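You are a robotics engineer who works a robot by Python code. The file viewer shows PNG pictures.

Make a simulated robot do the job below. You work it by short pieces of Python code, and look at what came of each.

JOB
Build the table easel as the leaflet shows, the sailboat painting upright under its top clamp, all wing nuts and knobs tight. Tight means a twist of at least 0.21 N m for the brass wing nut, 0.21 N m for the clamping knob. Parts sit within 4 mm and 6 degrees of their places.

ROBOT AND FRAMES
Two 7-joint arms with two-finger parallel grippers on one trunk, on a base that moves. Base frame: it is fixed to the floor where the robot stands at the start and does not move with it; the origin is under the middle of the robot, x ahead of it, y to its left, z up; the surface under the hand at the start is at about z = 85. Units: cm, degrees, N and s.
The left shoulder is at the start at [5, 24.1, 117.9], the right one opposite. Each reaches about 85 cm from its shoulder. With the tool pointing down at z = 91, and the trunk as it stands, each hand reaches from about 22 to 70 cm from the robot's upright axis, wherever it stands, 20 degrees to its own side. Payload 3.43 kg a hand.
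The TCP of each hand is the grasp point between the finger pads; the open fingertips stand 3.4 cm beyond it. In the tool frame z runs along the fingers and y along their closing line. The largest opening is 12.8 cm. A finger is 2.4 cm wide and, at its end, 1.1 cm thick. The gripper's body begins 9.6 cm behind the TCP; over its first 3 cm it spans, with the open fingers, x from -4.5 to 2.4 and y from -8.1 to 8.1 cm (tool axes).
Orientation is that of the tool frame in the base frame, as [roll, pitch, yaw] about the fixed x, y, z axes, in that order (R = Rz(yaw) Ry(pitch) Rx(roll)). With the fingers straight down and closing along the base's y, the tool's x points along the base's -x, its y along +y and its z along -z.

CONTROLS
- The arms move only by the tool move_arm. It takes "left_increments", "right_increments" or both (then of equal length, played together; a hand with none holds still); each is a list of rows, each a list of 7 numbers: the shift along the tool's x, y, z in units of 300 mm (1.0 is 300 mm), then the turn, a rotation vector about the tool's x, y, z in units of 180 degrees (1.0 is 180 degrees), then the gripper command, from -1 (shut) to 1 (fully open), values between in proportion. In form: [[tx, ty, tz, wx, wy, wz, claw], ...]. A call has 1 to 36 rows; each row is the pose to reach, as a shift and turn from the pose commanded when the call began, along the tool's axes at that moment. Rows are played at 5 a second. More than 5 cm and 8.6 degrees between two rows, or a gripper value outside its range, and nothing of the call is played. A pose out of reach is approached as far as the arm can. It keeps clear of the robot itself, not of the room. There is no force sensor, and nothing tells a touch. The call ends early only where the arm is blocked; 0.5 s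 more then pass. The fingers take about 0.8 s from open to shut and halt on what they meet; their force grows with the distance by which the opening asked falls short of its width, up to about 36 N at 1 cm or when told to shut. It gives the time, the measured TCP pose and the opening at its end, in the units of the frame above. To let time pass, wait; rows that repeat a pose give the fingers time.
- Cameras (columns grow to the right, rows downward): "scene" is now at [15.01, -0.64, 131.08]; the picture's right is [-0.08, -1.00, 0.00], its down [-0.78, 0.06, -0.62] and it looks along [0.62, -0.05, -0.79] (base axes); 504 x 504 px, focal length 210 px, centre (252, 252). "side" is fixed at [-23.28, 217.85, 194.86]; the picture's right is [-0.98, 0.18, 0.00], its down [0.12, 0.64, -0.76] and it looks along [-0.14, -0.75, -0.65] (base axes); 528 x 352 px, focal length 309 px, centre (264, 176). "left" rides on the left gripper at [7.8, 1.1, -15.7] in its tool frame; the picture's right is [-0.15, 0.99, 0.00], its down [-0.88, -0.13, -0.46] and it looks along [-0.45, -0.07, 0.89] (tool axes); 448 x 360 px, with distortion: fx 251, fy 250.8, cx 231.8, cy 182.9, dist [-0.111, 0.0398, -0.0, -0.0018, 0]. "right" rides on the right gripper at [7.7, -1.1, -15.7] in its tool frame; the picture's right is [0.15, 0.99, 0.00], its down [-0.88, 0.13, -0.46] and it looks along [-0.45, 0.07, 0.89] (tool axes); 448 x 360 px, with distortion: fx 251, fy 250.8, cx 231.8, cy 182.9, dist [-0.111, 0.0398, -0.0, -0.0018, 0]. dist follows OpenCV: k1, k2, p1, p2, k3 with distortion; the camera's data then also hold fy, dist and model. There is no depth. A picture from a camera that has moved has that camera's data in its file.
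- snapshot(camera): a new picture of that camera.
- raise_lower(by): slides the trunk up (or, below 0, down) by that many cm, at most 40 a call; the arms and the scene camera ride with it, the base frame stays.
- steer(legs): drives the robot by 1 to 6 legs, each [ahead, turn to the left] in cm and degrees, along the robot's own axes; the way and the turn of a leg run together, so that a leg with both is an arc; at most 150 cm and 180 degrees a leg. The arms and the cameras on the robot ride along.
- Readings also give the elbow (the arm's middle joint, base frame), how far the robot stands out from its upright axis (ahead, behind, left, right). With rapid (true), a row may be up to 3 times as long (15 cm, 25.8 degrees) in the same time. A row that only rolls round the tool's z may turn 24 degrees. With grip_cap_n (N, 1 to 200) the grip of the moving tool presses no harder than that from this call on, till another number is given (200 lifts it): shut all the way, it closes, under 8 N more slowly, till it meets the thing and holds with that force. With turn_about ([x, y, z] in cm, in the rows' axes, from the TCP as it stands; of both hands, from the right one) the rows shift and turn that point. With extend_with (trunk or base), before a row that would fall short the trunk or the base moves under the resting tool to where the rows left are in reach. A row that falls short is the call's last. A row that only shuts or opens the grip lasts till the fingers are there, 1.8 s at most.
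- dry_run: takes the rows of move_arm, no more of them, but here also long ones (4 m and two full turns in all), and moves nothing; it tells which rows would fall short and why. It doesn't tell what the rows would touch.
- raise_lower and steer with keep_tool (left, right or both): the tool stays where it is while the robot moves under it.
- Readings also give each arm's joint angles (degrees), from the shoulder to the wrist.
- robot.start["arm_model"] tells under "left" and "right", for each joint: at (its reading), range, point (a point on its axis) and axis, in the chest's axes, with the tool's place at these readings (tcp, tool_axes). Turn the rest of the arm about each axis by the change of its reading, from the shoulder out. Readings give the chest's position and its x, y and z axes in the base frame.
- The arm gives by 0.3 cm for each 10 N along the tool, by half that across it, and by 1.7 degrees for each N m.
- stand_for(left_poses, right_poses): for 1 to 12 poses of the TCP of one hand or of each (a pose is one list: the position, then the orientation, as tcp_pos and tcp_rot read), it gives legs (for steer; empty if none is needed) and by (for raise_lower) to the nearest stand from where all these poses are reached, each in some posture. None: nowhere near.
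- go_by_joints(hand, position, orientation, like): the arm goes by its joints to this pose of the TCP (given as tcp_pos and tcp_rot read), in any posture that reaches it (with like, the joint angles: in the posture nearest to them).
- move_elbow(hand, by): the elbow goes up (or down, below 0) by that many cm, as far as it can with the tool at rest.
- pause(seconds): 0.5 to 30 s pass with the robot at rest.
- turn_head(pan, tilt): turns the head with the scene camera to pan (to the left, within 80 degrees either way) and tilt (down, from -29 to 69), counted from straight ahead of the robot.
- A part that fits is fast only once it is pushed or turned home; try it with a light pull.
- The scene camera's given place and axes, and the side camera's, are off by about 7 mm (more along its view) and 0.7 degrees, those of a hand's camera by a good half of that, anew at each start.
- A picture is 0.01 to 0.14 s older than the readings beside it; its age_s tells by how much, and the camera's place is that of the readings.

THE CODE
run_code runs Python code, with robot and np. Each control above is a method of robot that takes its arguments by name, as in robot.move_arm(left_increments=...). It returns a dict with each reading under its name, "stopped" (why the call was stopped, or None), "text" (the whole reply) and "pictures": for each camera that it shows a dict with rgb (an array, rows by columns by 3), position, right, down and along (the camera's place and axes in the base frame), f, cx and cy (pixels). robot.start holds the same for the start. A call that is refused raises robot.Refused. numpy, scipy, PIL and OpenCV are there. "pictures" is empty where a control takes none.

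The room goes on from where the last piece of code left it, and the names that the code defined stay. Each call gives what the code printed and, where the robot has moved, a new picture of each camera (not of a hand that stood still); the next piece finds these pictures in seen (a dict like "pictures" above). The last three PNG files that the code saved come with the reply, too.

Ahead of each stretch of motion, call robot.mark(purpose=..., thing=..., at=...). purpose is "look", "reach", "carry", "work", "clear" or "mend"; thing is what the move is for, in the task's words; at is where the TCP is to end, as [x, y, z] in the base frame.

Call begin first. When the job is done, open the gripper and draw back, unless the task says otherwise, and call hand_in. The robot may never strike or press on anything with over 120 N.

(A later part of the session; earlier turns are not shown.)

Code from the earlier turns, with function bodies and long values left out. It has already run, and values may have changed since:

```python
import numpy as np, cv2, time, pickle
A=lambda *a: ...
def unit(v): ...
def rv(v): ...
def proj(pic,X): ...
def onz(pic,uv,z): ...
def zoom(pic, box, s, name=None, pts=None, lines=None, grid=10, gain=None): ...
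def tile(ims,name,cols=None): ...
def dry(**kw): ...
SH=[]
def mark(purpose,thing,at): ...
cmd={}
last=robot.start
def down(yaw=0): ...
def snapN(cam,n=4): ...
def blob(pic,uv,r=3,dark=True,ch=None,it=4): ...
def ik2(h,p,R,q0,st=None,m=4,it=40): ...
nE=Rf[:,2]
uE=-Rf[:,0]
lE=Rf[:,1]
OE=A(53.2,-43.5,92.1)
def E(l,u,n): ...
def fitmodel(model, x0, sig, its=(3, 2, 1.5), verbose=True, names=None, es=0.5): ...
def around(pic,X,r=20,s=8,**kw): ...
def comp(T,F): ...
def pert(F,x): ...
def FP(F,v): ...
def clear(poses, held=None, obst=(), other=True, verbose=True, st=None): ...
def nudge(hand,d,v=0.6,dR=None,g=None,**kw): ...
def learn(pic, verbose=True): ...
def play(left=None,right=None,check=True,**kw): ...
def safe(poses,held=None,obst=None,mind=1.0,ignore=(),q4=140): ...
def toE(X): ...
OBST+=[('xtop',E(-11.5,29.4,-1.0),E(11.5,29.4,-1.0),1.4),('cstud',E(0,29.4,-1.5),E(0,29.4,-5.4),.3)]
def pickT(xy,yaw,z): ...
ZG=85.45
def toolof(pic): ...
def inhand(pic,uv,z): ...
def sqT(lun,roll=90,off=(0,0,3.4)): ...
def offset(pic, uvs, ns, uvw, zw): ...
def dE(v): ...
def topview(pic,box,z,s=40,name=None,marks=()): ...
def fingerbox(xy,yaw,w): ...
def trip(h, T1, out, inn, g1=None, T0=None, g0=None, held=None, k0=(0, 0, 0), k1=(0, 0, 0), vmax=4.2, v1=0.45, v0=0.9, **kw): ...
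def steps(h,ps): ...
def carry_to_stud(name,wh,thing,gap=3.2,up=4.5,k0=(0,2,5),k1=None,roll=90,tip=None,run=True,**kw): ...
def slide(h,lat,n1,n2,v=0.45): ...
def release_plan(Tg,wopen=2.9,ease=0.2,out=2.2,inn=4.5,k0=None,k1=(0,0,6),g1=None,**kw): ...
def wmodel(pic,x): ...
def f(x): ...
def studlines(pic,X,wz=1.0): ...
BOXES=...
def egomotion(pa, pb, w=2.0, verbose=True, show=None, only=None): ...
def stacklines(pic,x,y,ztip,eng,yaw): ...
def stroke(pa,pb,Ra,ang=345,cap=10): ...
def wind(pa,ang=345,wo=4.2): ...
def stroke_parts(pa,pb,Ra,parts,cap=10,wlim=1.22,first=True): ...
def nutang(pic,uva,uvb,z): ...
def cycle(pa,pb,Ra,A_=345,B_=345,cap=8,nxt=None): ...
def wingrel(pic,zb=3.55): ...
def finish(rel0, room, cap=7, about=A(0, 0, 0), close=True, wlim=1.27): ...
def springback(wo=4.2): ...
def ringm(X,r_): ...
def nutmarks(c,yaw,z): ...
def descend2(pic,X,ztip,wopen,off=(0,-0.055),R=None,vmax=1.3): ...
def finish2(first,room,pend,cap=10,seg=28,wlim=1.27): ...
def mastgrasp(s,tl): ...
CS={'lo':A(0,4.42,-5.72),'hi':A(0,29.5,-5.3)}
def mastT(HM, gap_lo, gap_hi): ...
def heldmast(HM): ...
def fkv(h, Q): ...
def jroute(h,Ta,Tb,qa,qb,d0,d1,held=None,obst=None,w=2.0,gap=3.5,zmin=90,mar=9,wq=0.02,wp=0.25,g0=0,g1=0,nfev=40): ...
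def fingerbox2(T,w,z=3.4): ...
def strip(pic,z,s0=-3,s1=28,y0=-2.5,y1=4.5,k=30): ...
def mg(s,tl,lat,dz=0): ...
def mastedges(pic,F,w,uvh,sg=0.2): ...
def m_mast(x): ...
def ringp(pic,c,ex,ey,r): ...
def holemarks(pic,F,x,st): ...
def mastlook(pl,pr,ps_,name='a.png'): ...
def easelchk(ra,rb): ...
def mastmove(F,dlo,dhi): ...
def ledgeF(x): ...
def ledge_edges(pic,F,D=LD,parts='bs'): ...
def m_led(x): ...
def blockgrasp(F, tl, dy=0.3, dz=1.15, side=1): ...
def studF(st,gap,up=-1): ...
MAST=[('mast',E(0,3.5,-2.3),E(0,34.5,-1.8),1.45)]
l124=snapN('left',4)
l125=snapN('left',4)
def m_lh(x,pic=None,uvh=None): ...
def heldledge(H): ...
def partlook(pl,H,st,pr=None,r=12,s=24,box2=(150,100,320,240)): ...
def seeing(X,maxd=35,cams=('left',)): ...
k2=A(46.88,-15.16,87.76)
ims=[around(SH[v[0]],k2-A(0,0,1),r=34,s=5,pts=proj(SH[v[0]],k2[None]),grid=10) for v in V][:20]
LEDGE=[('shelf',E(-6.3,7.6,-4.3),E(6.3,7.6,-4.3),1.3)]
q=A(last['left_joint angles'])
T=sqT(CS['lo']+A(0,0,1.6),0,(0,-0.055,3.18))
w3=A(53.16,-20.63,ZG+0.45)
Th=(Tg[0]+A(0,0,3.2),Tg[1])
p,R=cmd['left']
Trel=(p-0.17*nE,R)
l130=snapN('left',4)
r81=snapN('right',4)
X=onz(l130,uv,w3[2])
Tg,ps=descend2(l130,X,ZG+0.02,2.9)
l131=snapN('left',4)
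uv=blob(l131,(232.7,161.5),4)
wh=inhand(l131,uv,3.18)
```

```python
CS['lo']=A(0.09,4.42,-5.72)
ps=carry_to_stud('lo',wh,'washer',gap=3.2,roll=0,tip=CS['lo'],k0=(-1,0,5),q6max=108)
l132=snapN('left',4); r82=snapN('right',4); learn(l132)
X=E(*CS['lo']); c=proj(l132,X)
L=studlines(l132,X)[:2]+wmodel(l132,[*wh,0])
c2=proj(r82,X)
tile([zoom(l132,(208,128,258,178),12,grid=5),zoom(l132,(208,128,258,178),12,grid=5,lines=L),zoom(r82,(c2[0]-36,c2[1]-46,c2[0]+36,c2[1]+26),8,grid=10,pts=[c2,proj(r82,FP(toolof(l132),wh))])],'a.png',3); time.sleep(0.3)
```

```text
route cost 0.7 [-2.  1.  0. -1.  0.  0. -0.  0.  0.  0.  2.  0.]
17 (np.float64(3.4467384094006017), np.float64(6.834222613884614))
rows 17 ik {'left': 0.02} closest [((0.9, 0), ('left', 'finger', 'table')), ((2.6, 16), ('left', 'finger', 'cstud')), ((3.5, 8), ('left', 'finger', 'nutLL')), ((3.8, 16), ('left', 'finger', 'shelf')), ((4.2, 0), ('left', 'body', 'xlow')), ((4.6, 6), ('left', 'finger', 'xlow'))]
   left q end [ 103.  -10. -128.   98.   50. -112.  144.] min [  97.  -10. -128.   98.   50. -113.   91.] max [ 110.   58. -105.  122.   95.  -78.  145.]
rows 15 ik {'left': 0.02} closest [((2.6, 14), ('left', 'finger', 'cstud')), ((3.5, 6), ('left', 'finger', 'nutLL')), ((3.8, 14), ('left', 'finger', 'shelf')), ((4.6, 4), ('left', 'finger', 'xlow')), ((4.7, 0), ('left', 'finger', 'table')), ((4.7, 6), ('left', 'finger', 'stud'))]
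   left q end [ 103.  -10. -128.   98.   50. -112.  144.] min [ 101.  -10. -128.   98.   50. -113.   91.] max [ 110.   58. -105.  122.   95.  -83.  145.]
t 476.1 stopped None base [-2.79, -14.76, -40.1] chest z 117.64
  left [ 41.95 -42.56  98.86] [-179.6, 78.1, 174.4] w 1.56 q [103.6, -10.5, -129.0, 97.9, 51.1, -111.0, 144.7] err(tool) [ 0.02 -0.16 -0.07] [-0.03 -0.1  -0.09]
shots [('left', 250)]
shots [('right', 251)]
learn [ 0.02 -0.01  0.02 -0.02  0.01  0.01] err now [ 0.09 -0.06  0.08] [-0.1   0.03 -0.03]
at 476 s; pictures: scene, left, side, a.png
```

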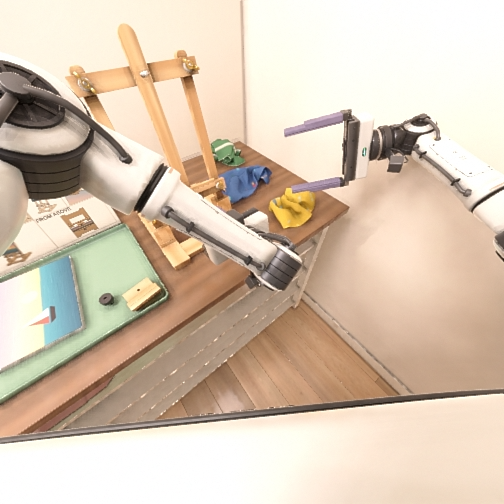

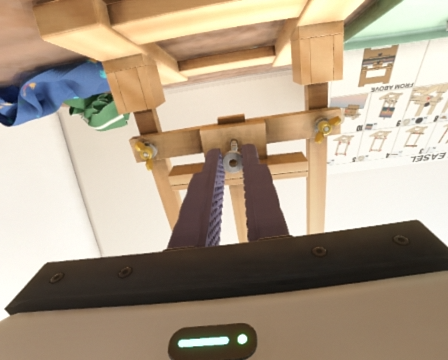

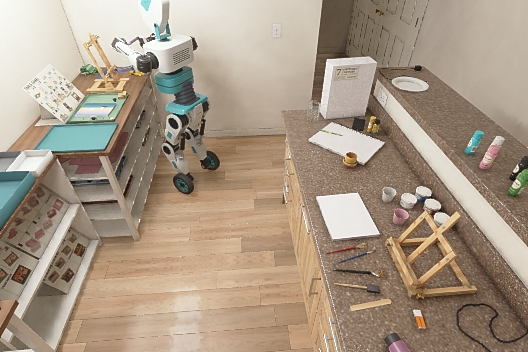

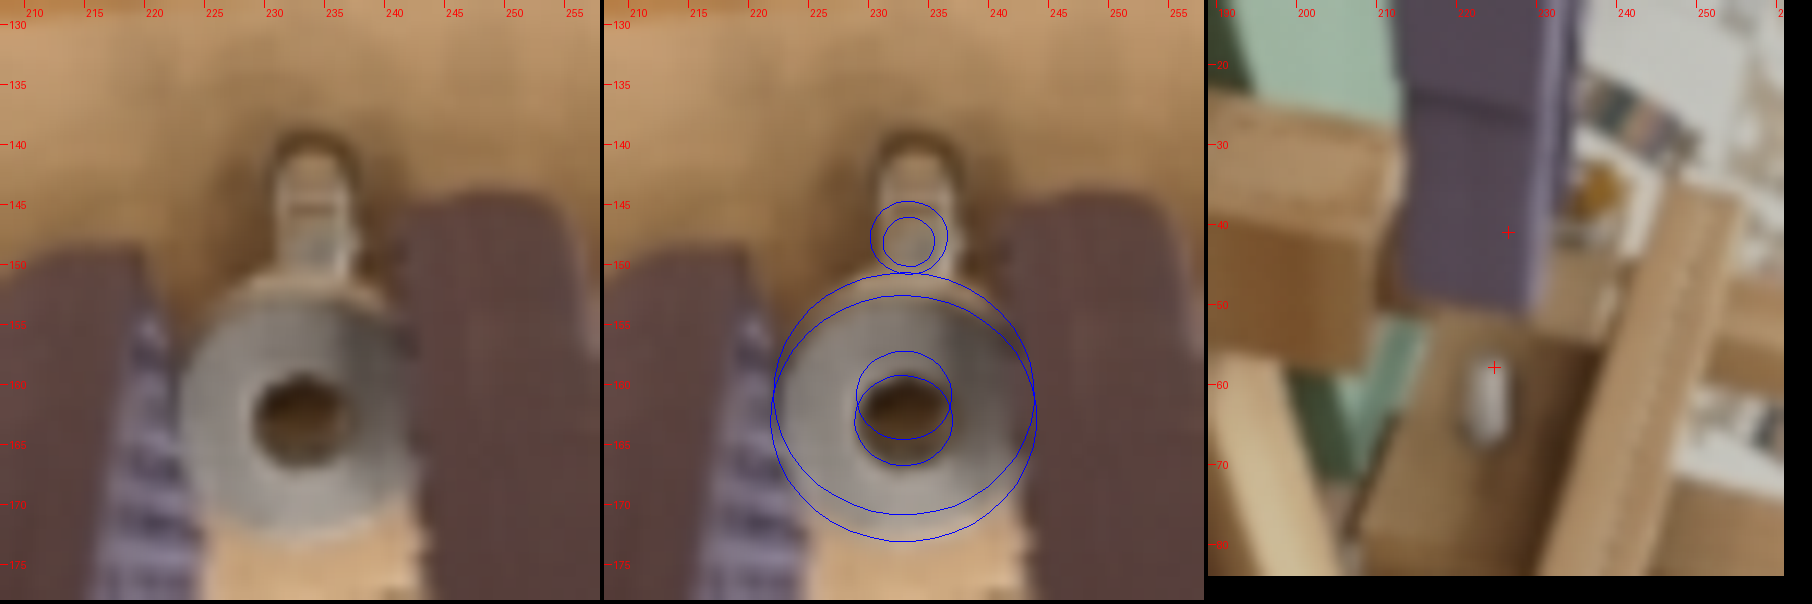

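```python
d,S_,w_=offset(l132,(234.1,148.4),-5.72,(232.99,162.03),3.18); print(d,S_)
mark('carry','washer',cmd['left'][0]+dE(d)); nudge('left',dE(A(d[0],d[1],d[2]-0.55)),v=0.9)
l133=snapN('left',4); r83=snapN('right',4); x=egomotion(l132,l133,1.6); adv=toE(OE+toolof(l132)[1]@x[:3]); print('advance',adv,'left over',d-adv)
X=FP(toolof(l133),wh)+dE(d-adv)
L=studlines(l133,X)[:2]+wmodel(l133,[*wh,0])[2:]
tile([zoom(l133,(221,150,245,174),24,grid=5),zoom(l133,(221,150,245,174),24,grid=5,lines=L),zoom(r83,(c2[0]-36,c2[1]-36,c2[0]+36,c2[1]+36),8,grid=10)],'a.png',3); time.sleep(0.3)
```

```text
[ 0.11 -0.09  3.1 ] [ 0.15  4.45 -5.72]
t 477.5 stopped None base [-2.79, -14.76, -40.1] chest z 117.65
  left [ 44.57 -42.53  98.22] [-179.6, 78.1, 174.3] w 1.56 q [103.1, -8.2, -131.0, 96.5, 48.6, -107.9, 143.5] err(tool) [0.04 0.04 0.04] [ 0.07 -0.1  -0.05]
shots [('left', 252)]
shots [('right', 253)]
ego [ 0.12  0.22  2.7  -0.07 -0.03  0.03] sd [0.01 0.01 0.01 0.01 0.02 0.01] n 138 med 0.15 readings [ 0.19  0.27  2.63 -0.02 -0.1  -0.01]
advance [ 0.23 -0.12  2.7 ] left over [-0.12  0.03  0.4 ]
at 477 s; pictures: scene, left, side, a.png
```

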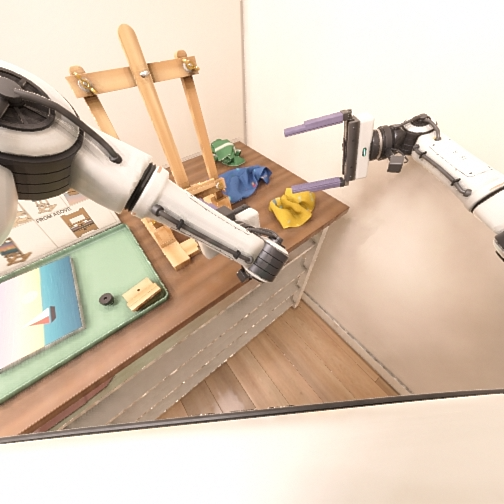

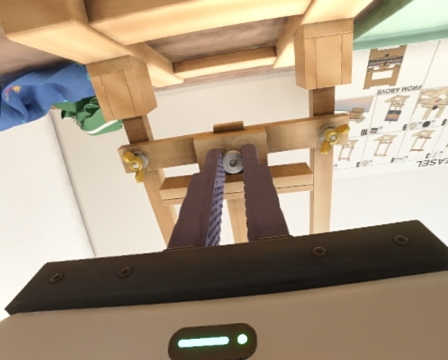

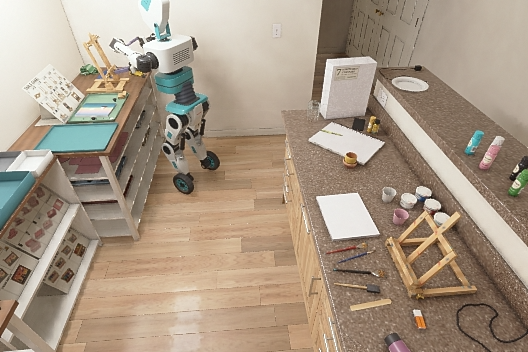

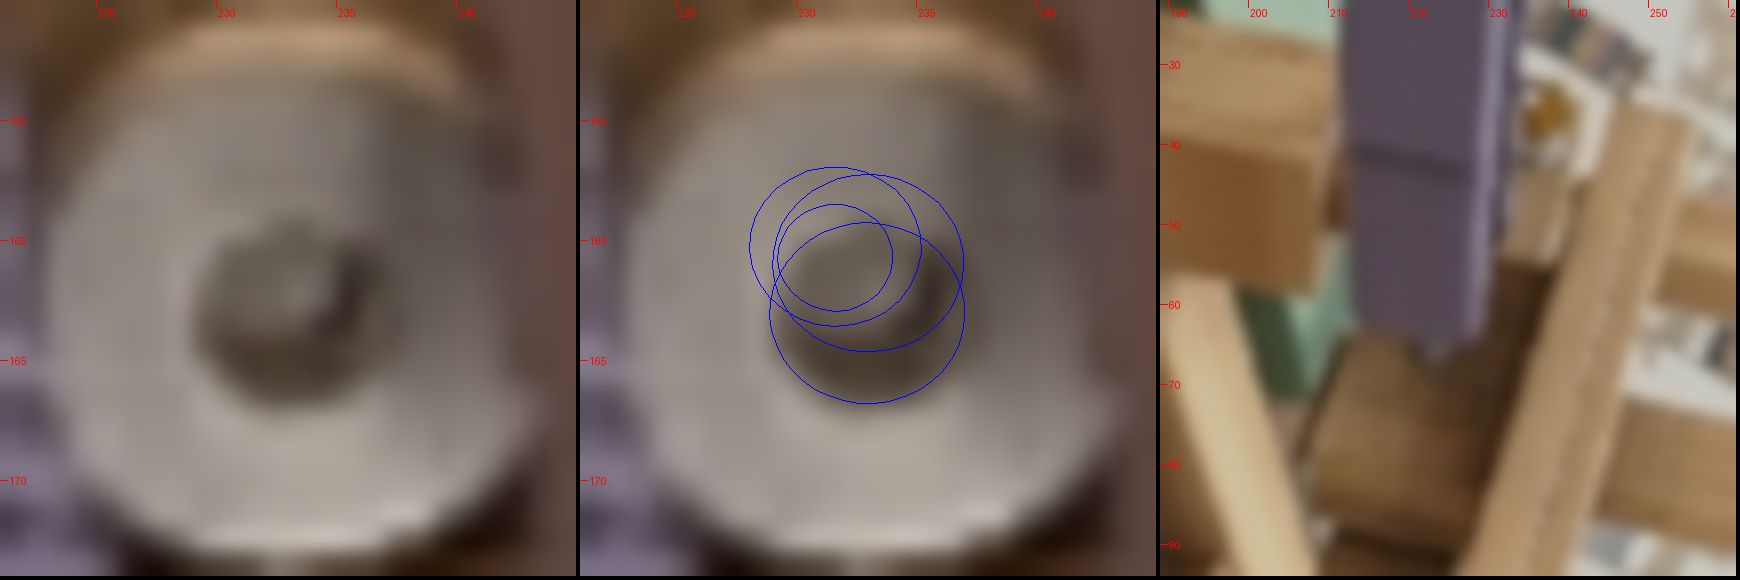

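```python
mark('work','washer',cmd['left'][0]+2.1*nE)
play(left=slide('left',(-0.10,0.03),0.05,0.72,v=0.3),check=False)
l134=snapN('left',4); x=egomotion(l133,l134,1.6); a1=toE(OE+toolof(l133)[1]@x[:3]); print('advance',a1)
if a1[2]>0.6:
    rem=0.4+1.89-0.225-a1[2]; print('rem',rem)
    nudge('left',dE(A(0,0,rem+0.05)),v=0.4)
    l135=snapN('left',4); x=egomotion(l134,l135,1.6); a2=toE(OE+toolof(l134)[1]@x[:3]); print('advance',a2,'total',a1+a2)
else: l135=l134
r84=snapN('right',4)
tile([zoom(l134,(218,147,248,177),19,grid=5),zoom(l135,(218,147,248,177),19,grid=5),zoom(r84,(c2[0]-36,c2[1]-36,c2[0]+36,c2[1]+36),8,grid=10)],'a.png',3); time.sleep(0.3)
```

```text
t 478.9 stopped None base [-2.79, -14.76, -40.1] chest z 117.65
  left [ 45.21 -42.73  98.1 ] [-179.5, 78.3, 174.7] w 1.56 q [102.9, -7.8, -131.4, 95.8, 48.0, -107.1, 143.1] err(tool) [ 0.05  0.01 -0.01] [-0.22 -0.3  -0.13]
shots [('left', 254)]
ego [-0.06 -0.12  0.68 -0.06 -0.07 -0.05] sd [0.   0.01 0.01 0.01 0.01 0.01] n 150 med 0.08 readings [-0.05 -0.11  0.53  0.06 -0.12 -0.06]
advance [-0.12  0.07  0.68]
rem 1.3867649869136518
t 480.3 stopped None base [-2.8, -14.76, -40.1] chest z 117.58
  left [ 46.37 -42.85  97.81] [-179.6, 78.1, 174.4] w 1.56 q [102.6, -6.7, -132.2, 94.7, 46.7, -105.4, 142.2] err(tool) [ 0.09  0.01 -0.25] [-0.02 -0.1  -0.07]
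shots [('left', 255)]
ego [ 0.   -0.03  1.31  0.03  0.08  0.09] sd [0.01 0.01 0.01 0.01 0.02 0.01] n 150 med 0.13 readings [ 0.01 -0.14  1.34  0.12  0.08  0.03]
advance [-0.03  0.    1.31] total [-0.15  0.07  1.98]
shots [('right', 256)]
at 480 s; pictures: scene, left, side, a.png
```

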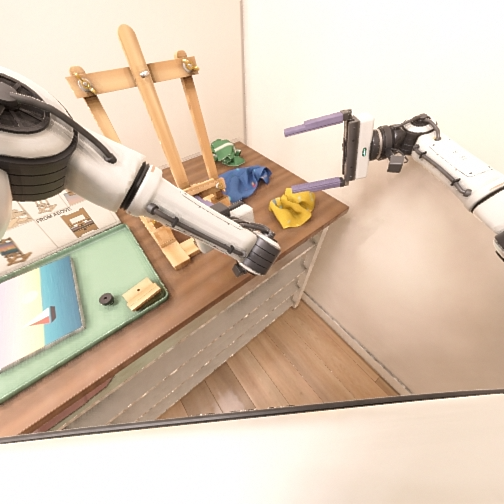

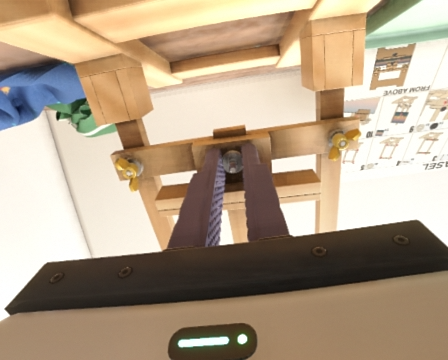

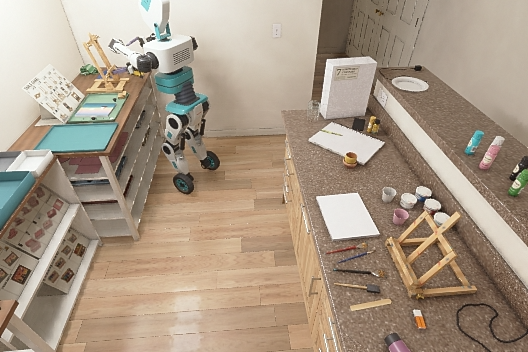

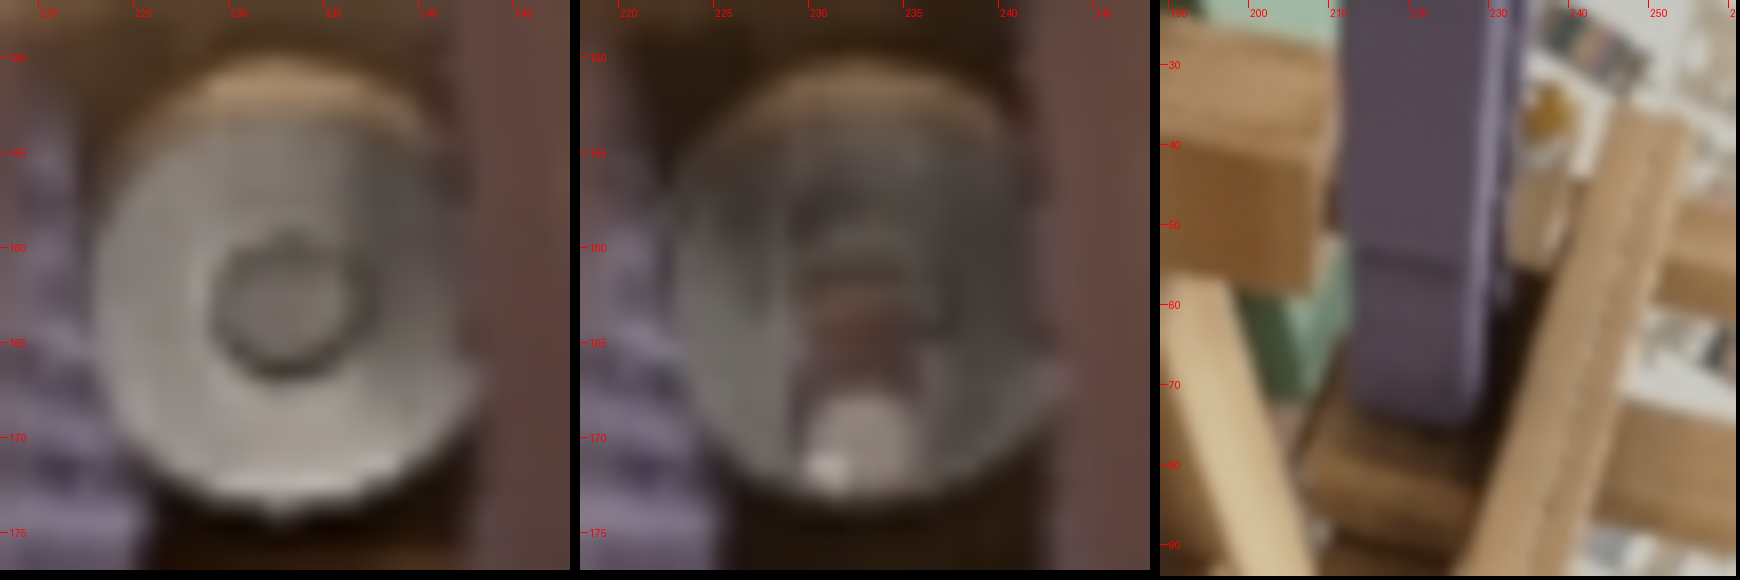

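```python
KD=dict(r=1.39,t=1.3,h=2.3,rh=0.8)
def knobpoly(F,z=0,r=None):
    a=np.radians(15+30*np.arange(13)); r=r or KD['r']; return FP(F,np.c_[r*np.cos(a),r*np.sin(a),np.full(13,z)])
def knob_edges(pic,F,r=None,sel=range(12),z=0):
    P=knobpoly(F,z,r); return [('e',pic,P[i],P[i+1],dict(n=3,trim=0.25)) for i in sel]
def knobF(x): return A(x[:3]),rv([0,0,x[3]])
def m_k(x,pics):
    F=knobF(x); M=[]
    for p_,uv in pics:
        M.append(('p',p_,F[0],uv,0.25)); d=F[1].T@(p_['position']-F[0])
        sel=[i for i in range(12) if unit(d)[:2]@A(np.cos(np.radians(30+30*i)),np.sin(np.radians(30+30*i)))<0.02]
        M+=knob_edges(p_,F,x[4],sel)
    return M
pics=[(p_,blob(p_,proj(p_,k2),6)) for p_ in (SH[134],l130,l131,l125,SH[81])]
best=[]
for ph in (0,10,20):
    xk=fitmodel(lambda x:m_k(x,pics),[46.88,-15.16,87.76,ph,1.39],[.2,.2,.2,20,.1],its=(2,1.5,1.5),names='x y z ph r'.split(),verbose=False); best.append(xk); print(xk)
xk=best[0]; FK=knobF(xk); KD['r']=xk[4]
def kl(p_,F):
    a=np.linspace(0,2*np.pi,30); return [proj(p_,knobpoly(F)),proj(p_,knobpoly(F,-KD['t'])),proj(p_,FP(F,np.c_[KD['rh']*np.cos(a),KD['rh']*np.sin(a),np.full(30,-KD['h'])]))]
ims=[around(p_,FK[0]-A(0,0,.7),r=30,s=7,lines=kl(p_,FK),pts=proj(p_,FK[0][None])) for p_ in (SH[134],l131,l125,SH[94])]
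tile(ims,'a.png',4)
topview(l130,(41,-26,53,-8),87.3,50,'b.png',marks=fingerbox(xk[:2],xk[3]+0,3.9)+fingerbox(xk[:2],xk[3]+30,3.9)); time.sleep(0.3)
```

```text
[ 46.93 -15.14  87.64   1.04   1.45]
Traceback (most recent call last):
  File "code237", line 17, in <module>
    xk=fitmodel(lambda x:m_k(x,pics),[46.88,-15.16,87.76,ph,1.39],[.2,.2,.2,20,.1],its=(2,1.5,1.5),names='x y z ph r'.split(),verbose=False); best.append(xk); print(xk)
ValueError: could not broadcast input array from shape (102,) into shape (105,)
at 480 s; pictures: none, as the robot has not moved
```

```python
xk=best[0]; FK=knobF(xk); KD['r']=xk[4]
def kl(p_,F):
    a=np.linspace(0,2*np.pi,30); return [proj(p_,knobpoly(F)),proj(p_,knobpoly(F,-KD['t'])),proj(p_,FP(F,np.c_[KD['rh']*np.cos(a),KD['rh']*np.sin(a),np.full(30,-KD['h'])]))]
ims=[around(p_,FK[0]-A(0,0,.7),r=30,s=7,lines=kl(p_,FK),pts=proj(p_,FK[0][None])) for p_ in (SH[134],l131,l125,SH[94])]+[around(p_,FK[0]-A(0,0,.7),r=30,s=7,pts=proj(p_,FK[0][None])) for p_ in (SH[134],l131,l125,SH[94])]
tile(ims,'a.png',4)
topview(l130,(41,-26,53,-8),87.3,50,'b.png',marks=fingerbox(xk[:2],xk[3]+0,3.9)+fingerbox(xk[:2],xk[3]+30,3.9)); time.sleep(0.3)
```

```text
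at 480 s; pictures: a.png, b.png
```

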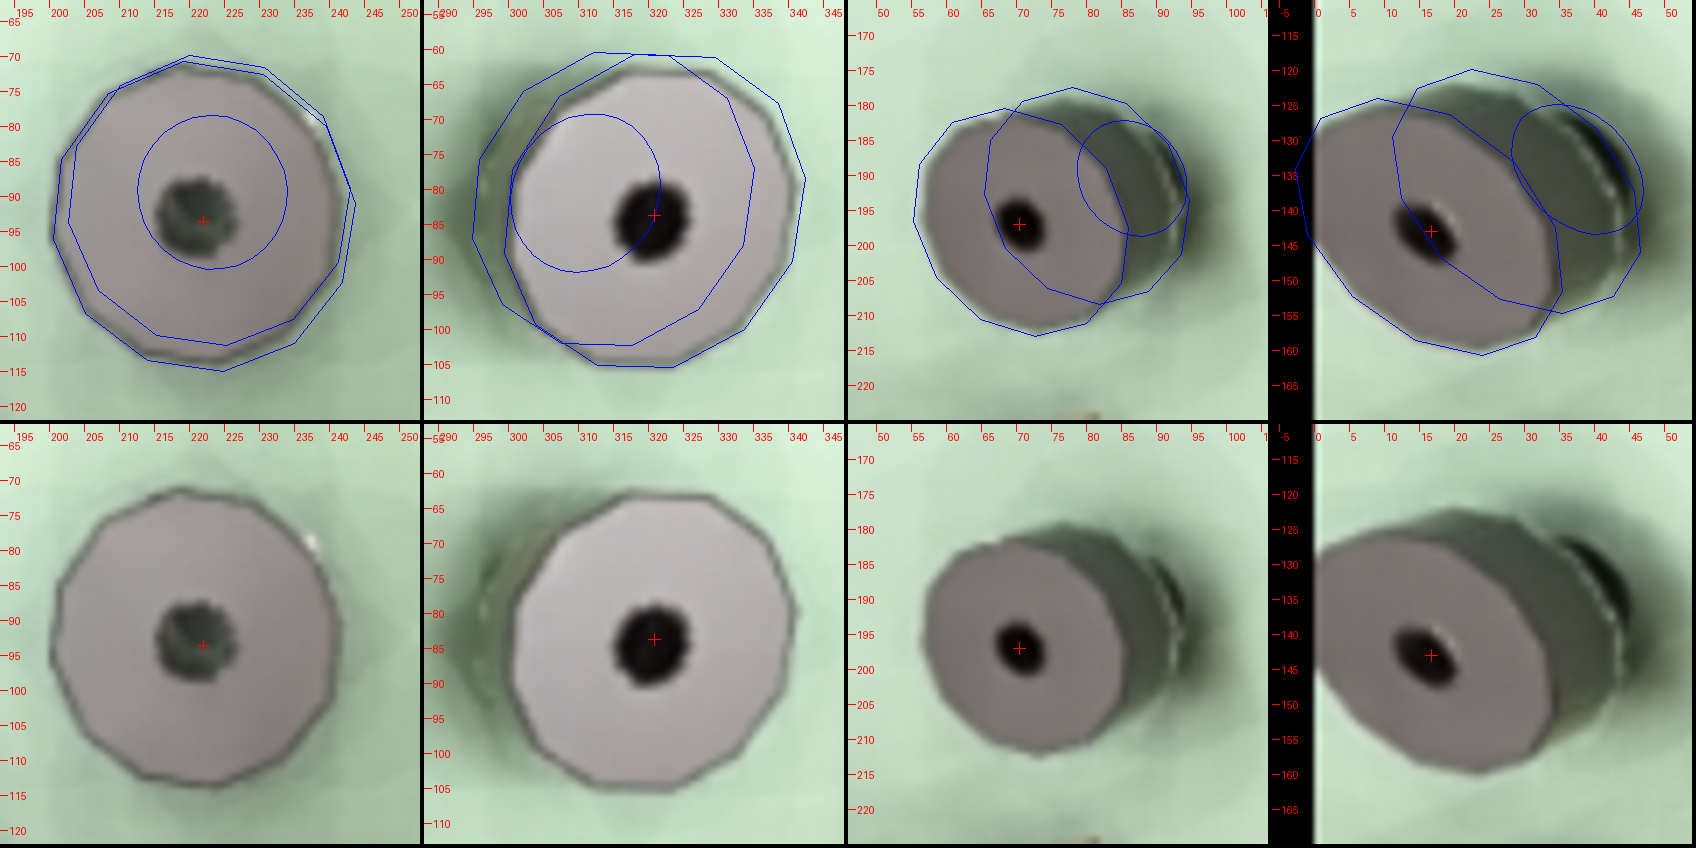

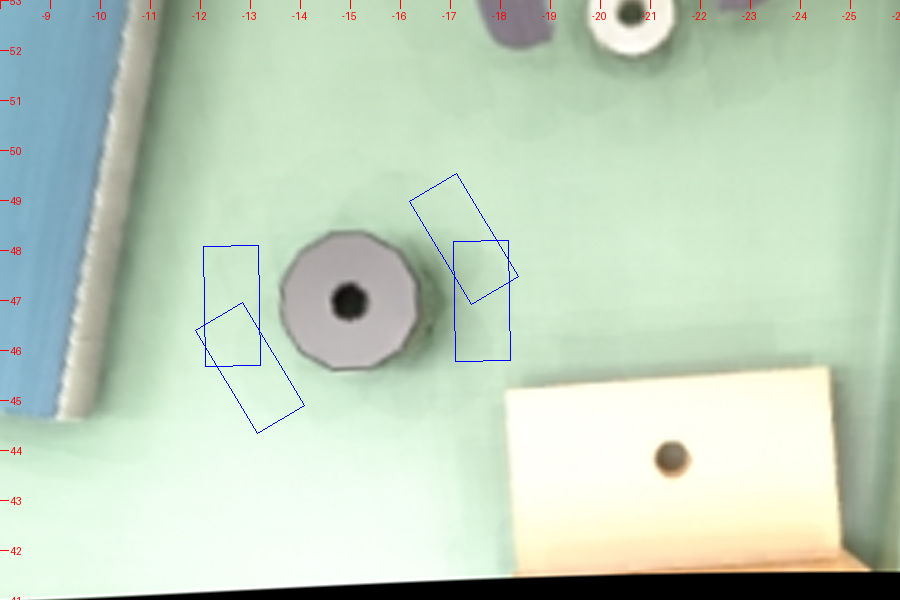

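```python
def polyphase(pic,uvs,z):
    P=np.array([onz(pic,u,z) for u in uvs]); c=P.mean(0); d=(P-c)[:,0]+1j*(P-c)[:,1]
    return c,np.abs(d).mean(),(np.degrees(np.angle((d**12/np.abs(d)**12).sum()))/12-15)%30
print(polyphase(l131,[(316.5,62.5),(328.5,63.3),(336.8,69.5),(341.3,79),(339.5,90.5),(333,100),(323.5,105.3),(312.5,105),(303.5,99.5),(299.5,89),(300.5,78),(306.5,68)],87.66))
print(polyphase(SH[134],[(219,71),(230,73.3),(238.5,81.5),(241.7,92),(239.5,103.5),(232.5,111),(223,113.8),(212.5,112.3),(204,105.5),(200.3,95.5),(201.5,84.5),(208,75.5)],87.66))
KD.update(r=1.40,t=1.15,h=2.2,rh=0.75); k2=A(46.93,-15.12,87.66)
Tg=pickT(k2,32,k2[2]-0.85); Th=(Tg[0]+A(0,0,3.0),Tg[1])
rel_,ps=release_plan(Th,wopen=2.9,ease=0.13,out=3.2,inn=0,k1=(0,0,6),g1=3.9,v1=0.8,q6max=108)
print(dry(left=ps)); safe({'left':ps[3:]},None,None,1.2)
mark('clear','washer',rel_[0][0]-3.2*nE); play(left=rel_,check=False,show=False)
mark('reach','clamping knob',Th[0]); play(left=ps)
l136=snapN('left',4); r85=snapN('right',4); learn(l136)
FK=(k2,rv([0,0,2])); uv=blob(l136,proj(l136,k2),6); X=onz(l136,uv,k2[2]); print(uv,X)
tile([around(l136,k2,r=36,s=8,grid=5),around(l136,k2,r=36,s=8,grid=5,lines=kl(l136,(X,FK[1]))),zoom(r85,(c2[0]-36,c2[1]-36,c2[0]+36,c2[1]+36),8,grid=10)],'a.png',3); time.sleep(0.3)
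```

```text
(array([ 46.97, -15.2 ,  87.66]), np.float64(1.3948041135677312), np.float64(1.5191502831449881))
(array([ 46.85, -15.15,  87.66]), np.float64(1.393773045269503), np.float64(28.660739629886947))
route cost 1.0 [-1. -1. -0. -0. -0. -0.  1.  2. -0.  0.  0. -0.]
17 (np.float64(3.1011656215890735), np.float64(7.528145158585163))
rows 17 ik {'left': 0.01} closest [((0.4, 0), ('left', 'finger', 'cstud')), ((1.1, 0), ('left', 'finger', 'shelf')), ((1.5, 0), ('left', 'finger', 'mast')), ((2.1, 0), ('left', 'finger', 'xlow')), ((4.3, 16), ('left', 'finger', 'table')), ((4.4, 7), ('left', 'finger', 'nutLL'))]
   left q end [ 103.   70. -106.  120.   92.  -84.  121.] min [ 103.   -8. -131.   96.   47. -112.  121.] max [ 110.   70. -104.  126.   93.  -84.  148.]
every row is in reach
rows 14 ik {'left': 0.01} closest [((3.7, 0), ('left', 'finger', 'cstud')), ((3.9, 0), ('left', 'finger', 'shelf')), ((4.3, 13), ('left', 'finger', 'table')), ((4.4, 4), ('left', 'finger', 'nutLL')), ((5.6, 4), ('left', 'finger', 'stud')), ((5.7, 0), ('left', 'finger', 'mast'))]
   left q end [ 103.   70. -107.  120.   92.  -84.  121.] min [ 103.   -1. -123.  109.   55. -112.  121.] max [ 111.   70. -105.  126.   93.  -84.  148.]
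t 485.2 stopped None base [-2.79, -14.76, -40.1] chest z 118.09
  left [ 46.94 -14.99  93.05] [-180.0, -0.1, -148.1] w 3.93 q [107.1, 69.6, -112.5, 119.8, 91.9, -81.5, 120.6] err(tool) [-0.08  0.1   0.16] [-0.   0.1  0.1]
shots [('left', 257)]
shots [('right', 258)]
learn [ 0.    0.02  0.    0.01  0.01 -0.01] err now [ 0.03  0.17 -0.13] [-0.02 -0.02  0.22]
[232.05 150.54] [ 46.9  -15.08  87.66]
at 485 s; pictures: scene, left, side, a.png
```

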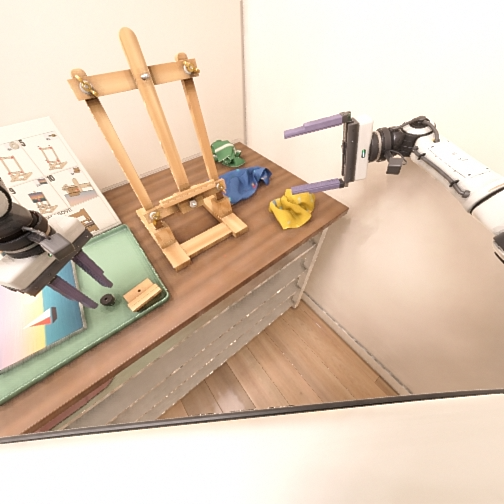

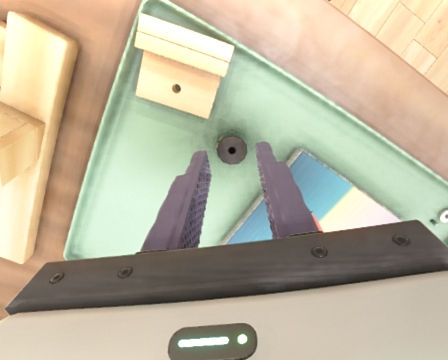

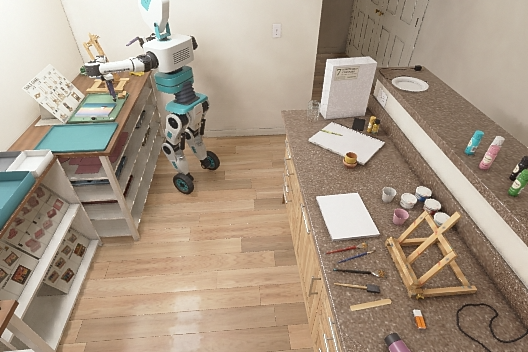

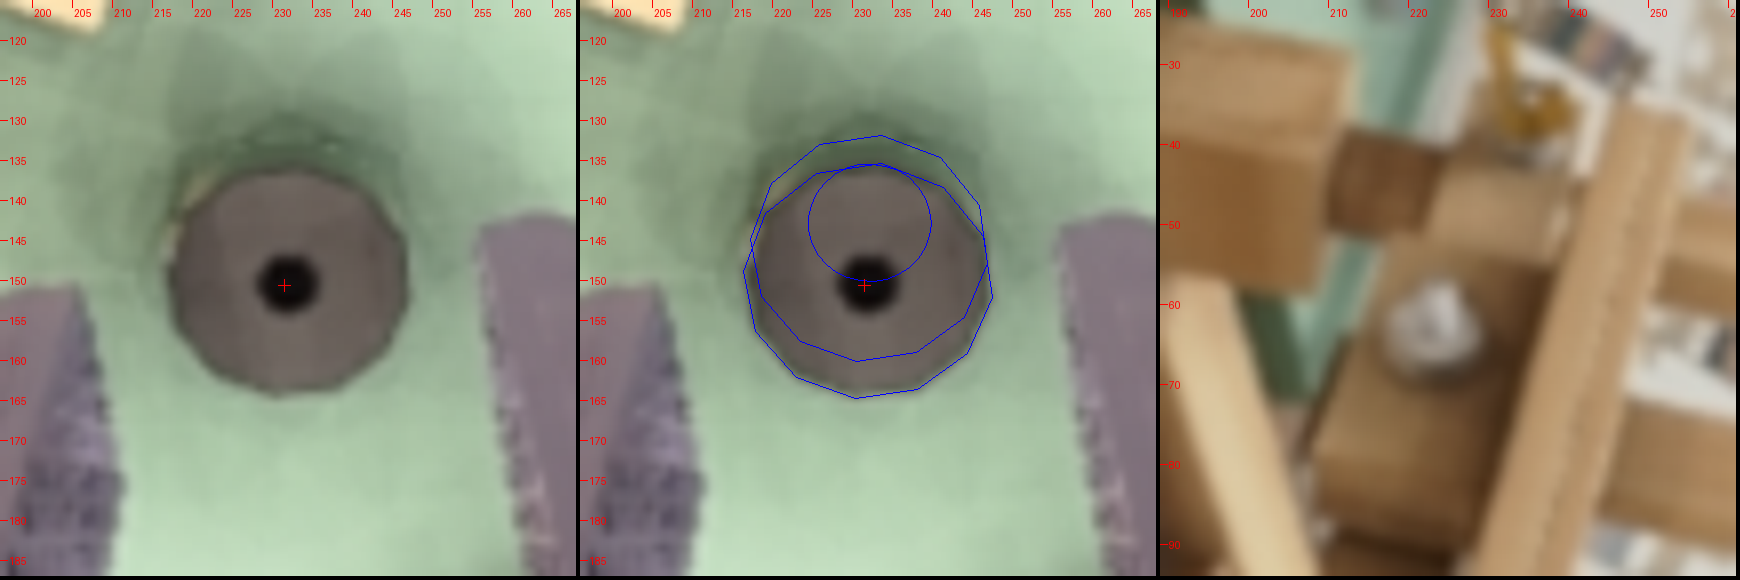

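```python
Tg,ps=descend2(l136,X,k2[2]-0.85+0.05,3.7,R=down(30.5))
mark('reach','clamping knob',Tg); play(left=ps,grip_cap_n=200)
l137=snapN('left',4)
uv=blob(l137,(232.7,164.5),6); T=toolof(l137); Xk=onz(l137,uv,k2[2]); kh=T[1].T@(Xk-T[0]); print(uv,kh,'tip z',FP(T,(0,0,3.4))[2])
HK=(kh,rv([180,0,0]))
tile([zoom(l137,(205,135,261,191),12,grid=5),zoom(l137,(205,135,261,191),12,grid=5,lines=kl(l137,comp(T,HK)))],'a.png',2); time.sleep(0.3)
```

```text
t 486.7 stopped None base [-2.79, -14.76, -40.1] chest z 118.09
  left [ 46.92 -15.19  90.24] [180.0, 0.0, -149.4] w 2.58 q [103.2, 68.5, -113.7, 119.1, 88.6, -77.8, 120.2] err(tool) [-0.08 -0.03  0.02] [ 0.   0.  -0.1]
shots [('left', 259)]
[232.89 164.88] [-0.1  -0.04  2.63] tip z 86.88917573136357
at 487 s; pictures: scene, left, side, a.png
```

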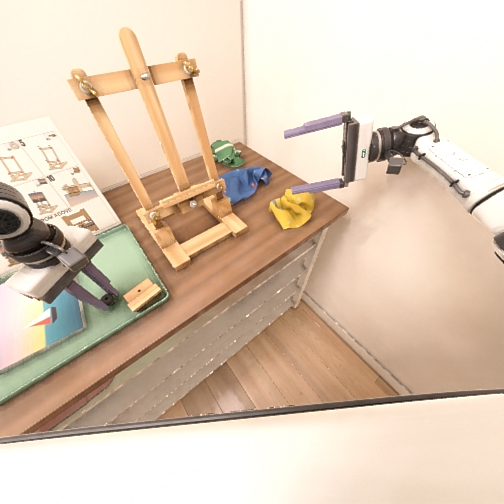

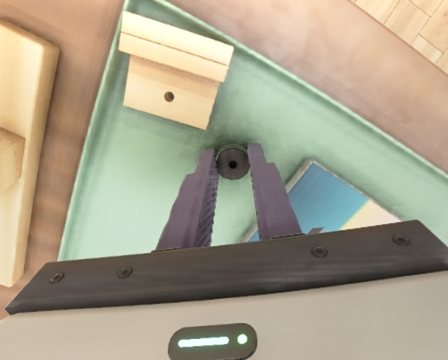

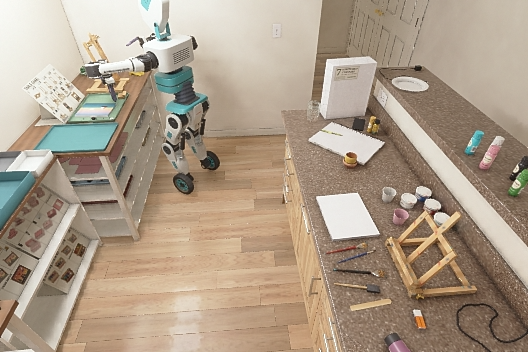

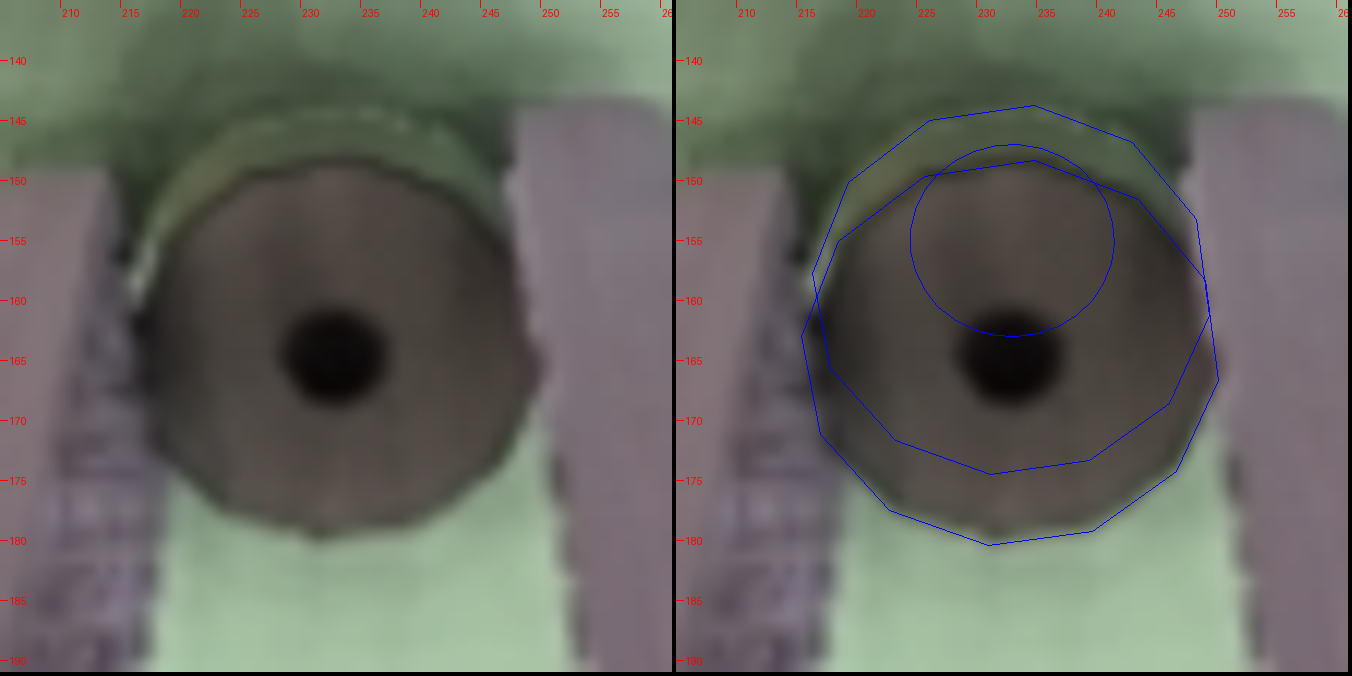

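```python
kh=A(-0.08,-0.04,2.63); HK=(kh,rv([180,0,0])); kb=kh+A(0,0,KD['h'])
CS['lo']=A(0.12,4.44,-5.72)
ps=carry_to_stud('lo',kb,'clamping knob',gap=3.9,roll=-14,tip=CS['lo'],k0=(-1,0,4),q6max=110,held=[((0,0,3),(0,0,4.2),1.4)])
l138=snapN('left',4); r86=snapN('right',4); learn(l138)
X=E(*CS['lo']); F=comp(toolof(l138),HK)
L=studlines(l138,X,1.35)[:3]+kl(l138,F)[:2]
tile([zoom(l138,(205,122,261,184),10,grid=5),zoom(l138,(205,122,261,184),10,grid=5,lines=L),zoom(r86,(c2[0]-36,c2[1]-46,c2[0]+36,c2[1]+26),8,grid=10,pts=[proj(r86,X),proj(r86,FP(toolof(l138),kb))])],'a.png',3); time.sleep(0.3)
```

```text
route cost 0.6 [ 0. -0. -0.  1. -1. -0. -0.  0.  0. -0.  2.  0.]
17 (np.float64(3.2620883077513225), np.float64(6.841034881886417))
rows 17 ik {'left': 0.02} closest [((2.3, 0), ('left', 'finger', 'table')), ((4.9, 16), ('left', 'finger', 'cstud')), ((5.8, 16), ('left', 'finger', 'shelf')), ((6.7, 9), ('left', 'finger', 'nutLL')), ((7.2, 16), ('left', 'finger', 'mast')), ((7.9, 9), ('left', 'finger', 'stud'))]
   left q end [ 105.  -14. -129.   99.   56. -112.  162.] min [ 104.  -14. -129.   99.   56. -113.  120.] max [ 113.   69. -109.  130.   94.  -79.  165.]
rows 15 ik {'left': 0.02} closest [((4.9, 14), ('left', 'finger', 'cstud')), ((5.8, 14), ('left', 'finger', 'shelf')), ((6.1, 0), ('left', 'finger', 'table')), ((6.7, 7), ('left', 'finger', 'nutLL')), ((7.2, 14), ('left', 'finger', 'mast')), ((7.9, 7), ('left', 'finger', 'stud'))]
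   left q end [ 105.  -14. -129.   99.   56. -112.  162.] min [ 105.  -14. -129.   99.   56. -113.  120.] max [ 113.   69. -109.  130.   94.  -84.  165.]
t 490.5 stopped None base [-2.79, -14.76, -40.1] chest z 117.79
  left [ 39.63 -42.24  99.21] [-130.8, 71.6, -135.1] w 2.57 q [105.7, -14.6, -129.5, 98.6, 56.3, -111.5, 162.0] err(tool) [ 0.19 -0.06 -0.09] [-0.22 -0.16 -0.19]
shots [('left', 260)]
shots [('right', 261)]
learn [ 0.01 -0.01  0.   -0.    0.01  0.01] err now [-0.04 -0.09 -0.15] [-0.06 -0.14 -0.14]
at 490 s; pictures: scene, left, side, a.png
```

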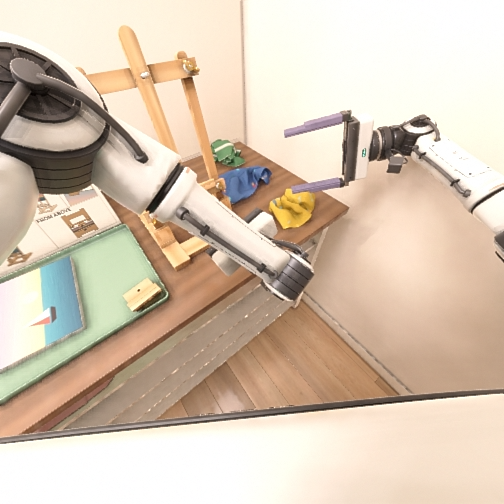

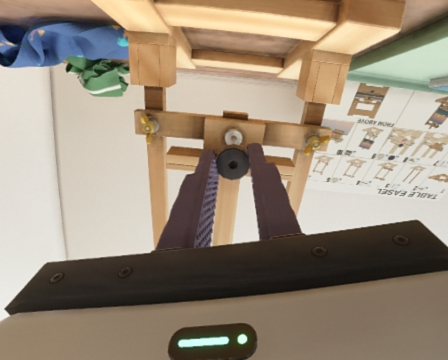

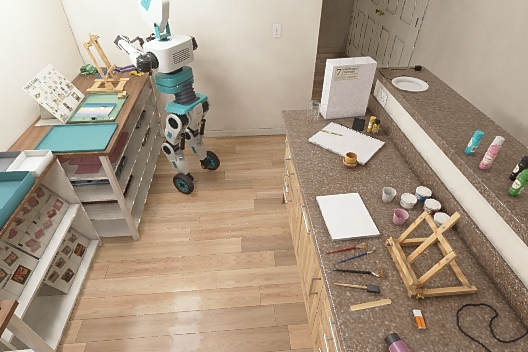

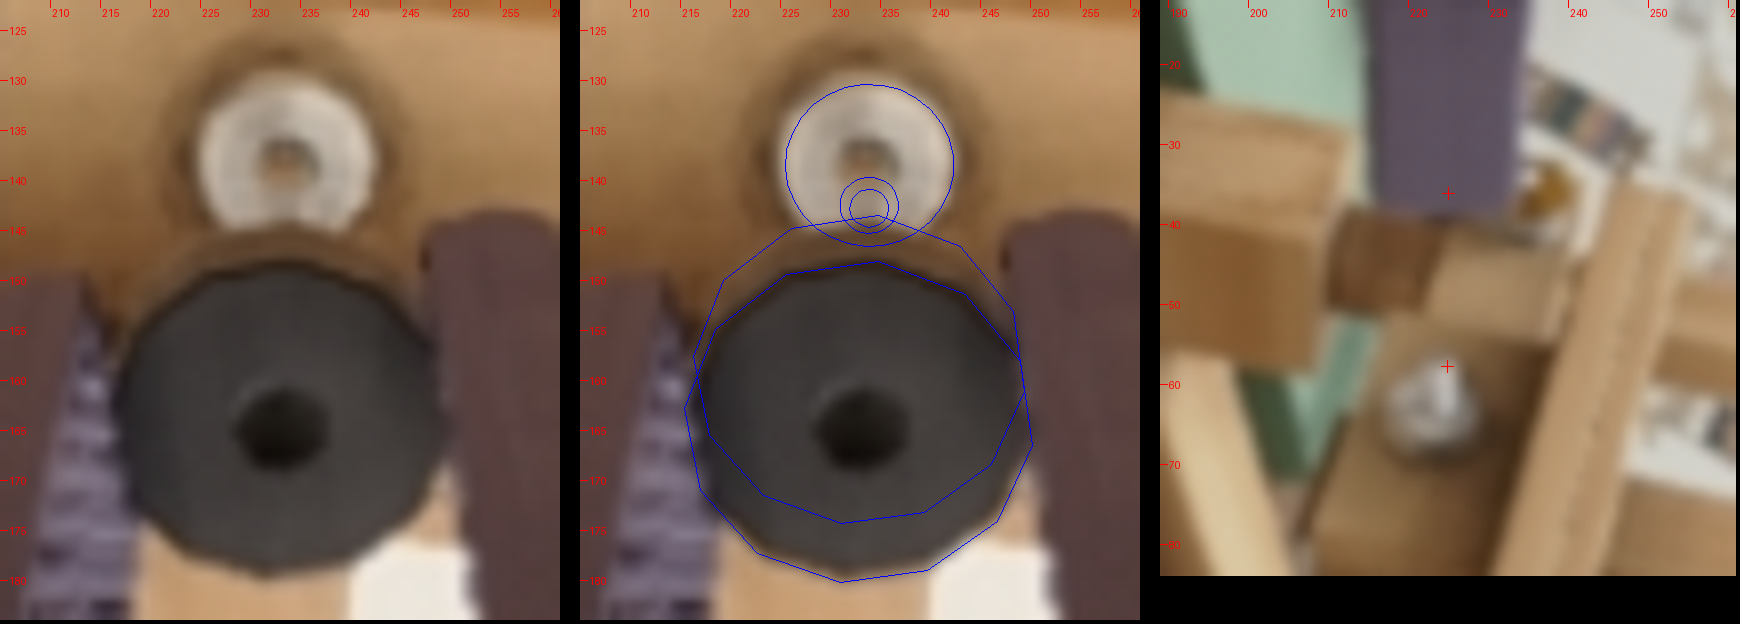

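```python
S_=CS['lo']+A(-0.04,0,0); d=S_-toE(FP(toolof(l138),kb)); print(d)
mark('carry','clamping knob',cmd['left'][0]+dE(d)); nudge('left',dE(A(d[0],d[1],d[2]-0.4)),v=1.1)
l139=snapN('left',4); r87=snapN('right',4)
def egoE(pa,pb,w,pt):
    x=egomotion(pa,pb,w); T=toolof(pa); Tb=pert(T,x); return toE(FP(Tb,pt))-toE(FP(T,pt))
BOXES+= [((-1.41,2.2,-2.75),(1.41,35,-1.7)),((-3.25,2.8,-3.85),(3.25,6.7,-1.9)),((-7.05,6.65,-5.25),(7.05,8.45,-2.75))]
adv=egoE(l138,l139,2.6,kb); left_=d-adv; print('advance',adv,'left over',left_)
tile([zoom(l139,(205,122,261,184),10,grid=5),zoom(r87,(c2[0]-26,c2[1]-26,c2[0]+26,c2[1]+26),12,grid=10,pts=[proj(r87,X),proj(r87,FP(toolof(l139),kb))])],'a.png',3); time.sleep(0.3)
```

```text
[0.06 0.14 3.89]
t 491.9 stopped None base [-2.8, -14.76, -40.1] chest z 117.62
  left [ 43.07 -42.61  98.58] [-130.8, 71.5, -135.2] w 2.57 q [104.8, -10.4, -130.9, 97.4, 51.9, -108.5, 159.2] err(tool) [ 0.24 -0.1  -0.07] [-0.12 -0.07 -0.24]
shots [('left', 262)]
shots [('right', 263)]
ego [-0.26 -0.05  3.57 -0.13  0.11 -0.05] sd [0.01 0.01 0.01 0.02 0.02 0.01] n 139 med 0.19 readings [-0.41 -0.02  3.37 -0.07  0.03  0.03]
advance [0.03 0.26 3.57] left over [ 0.02 -0.12  0.32]
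at 492 s; pictures: scene, left, side, a.png
```

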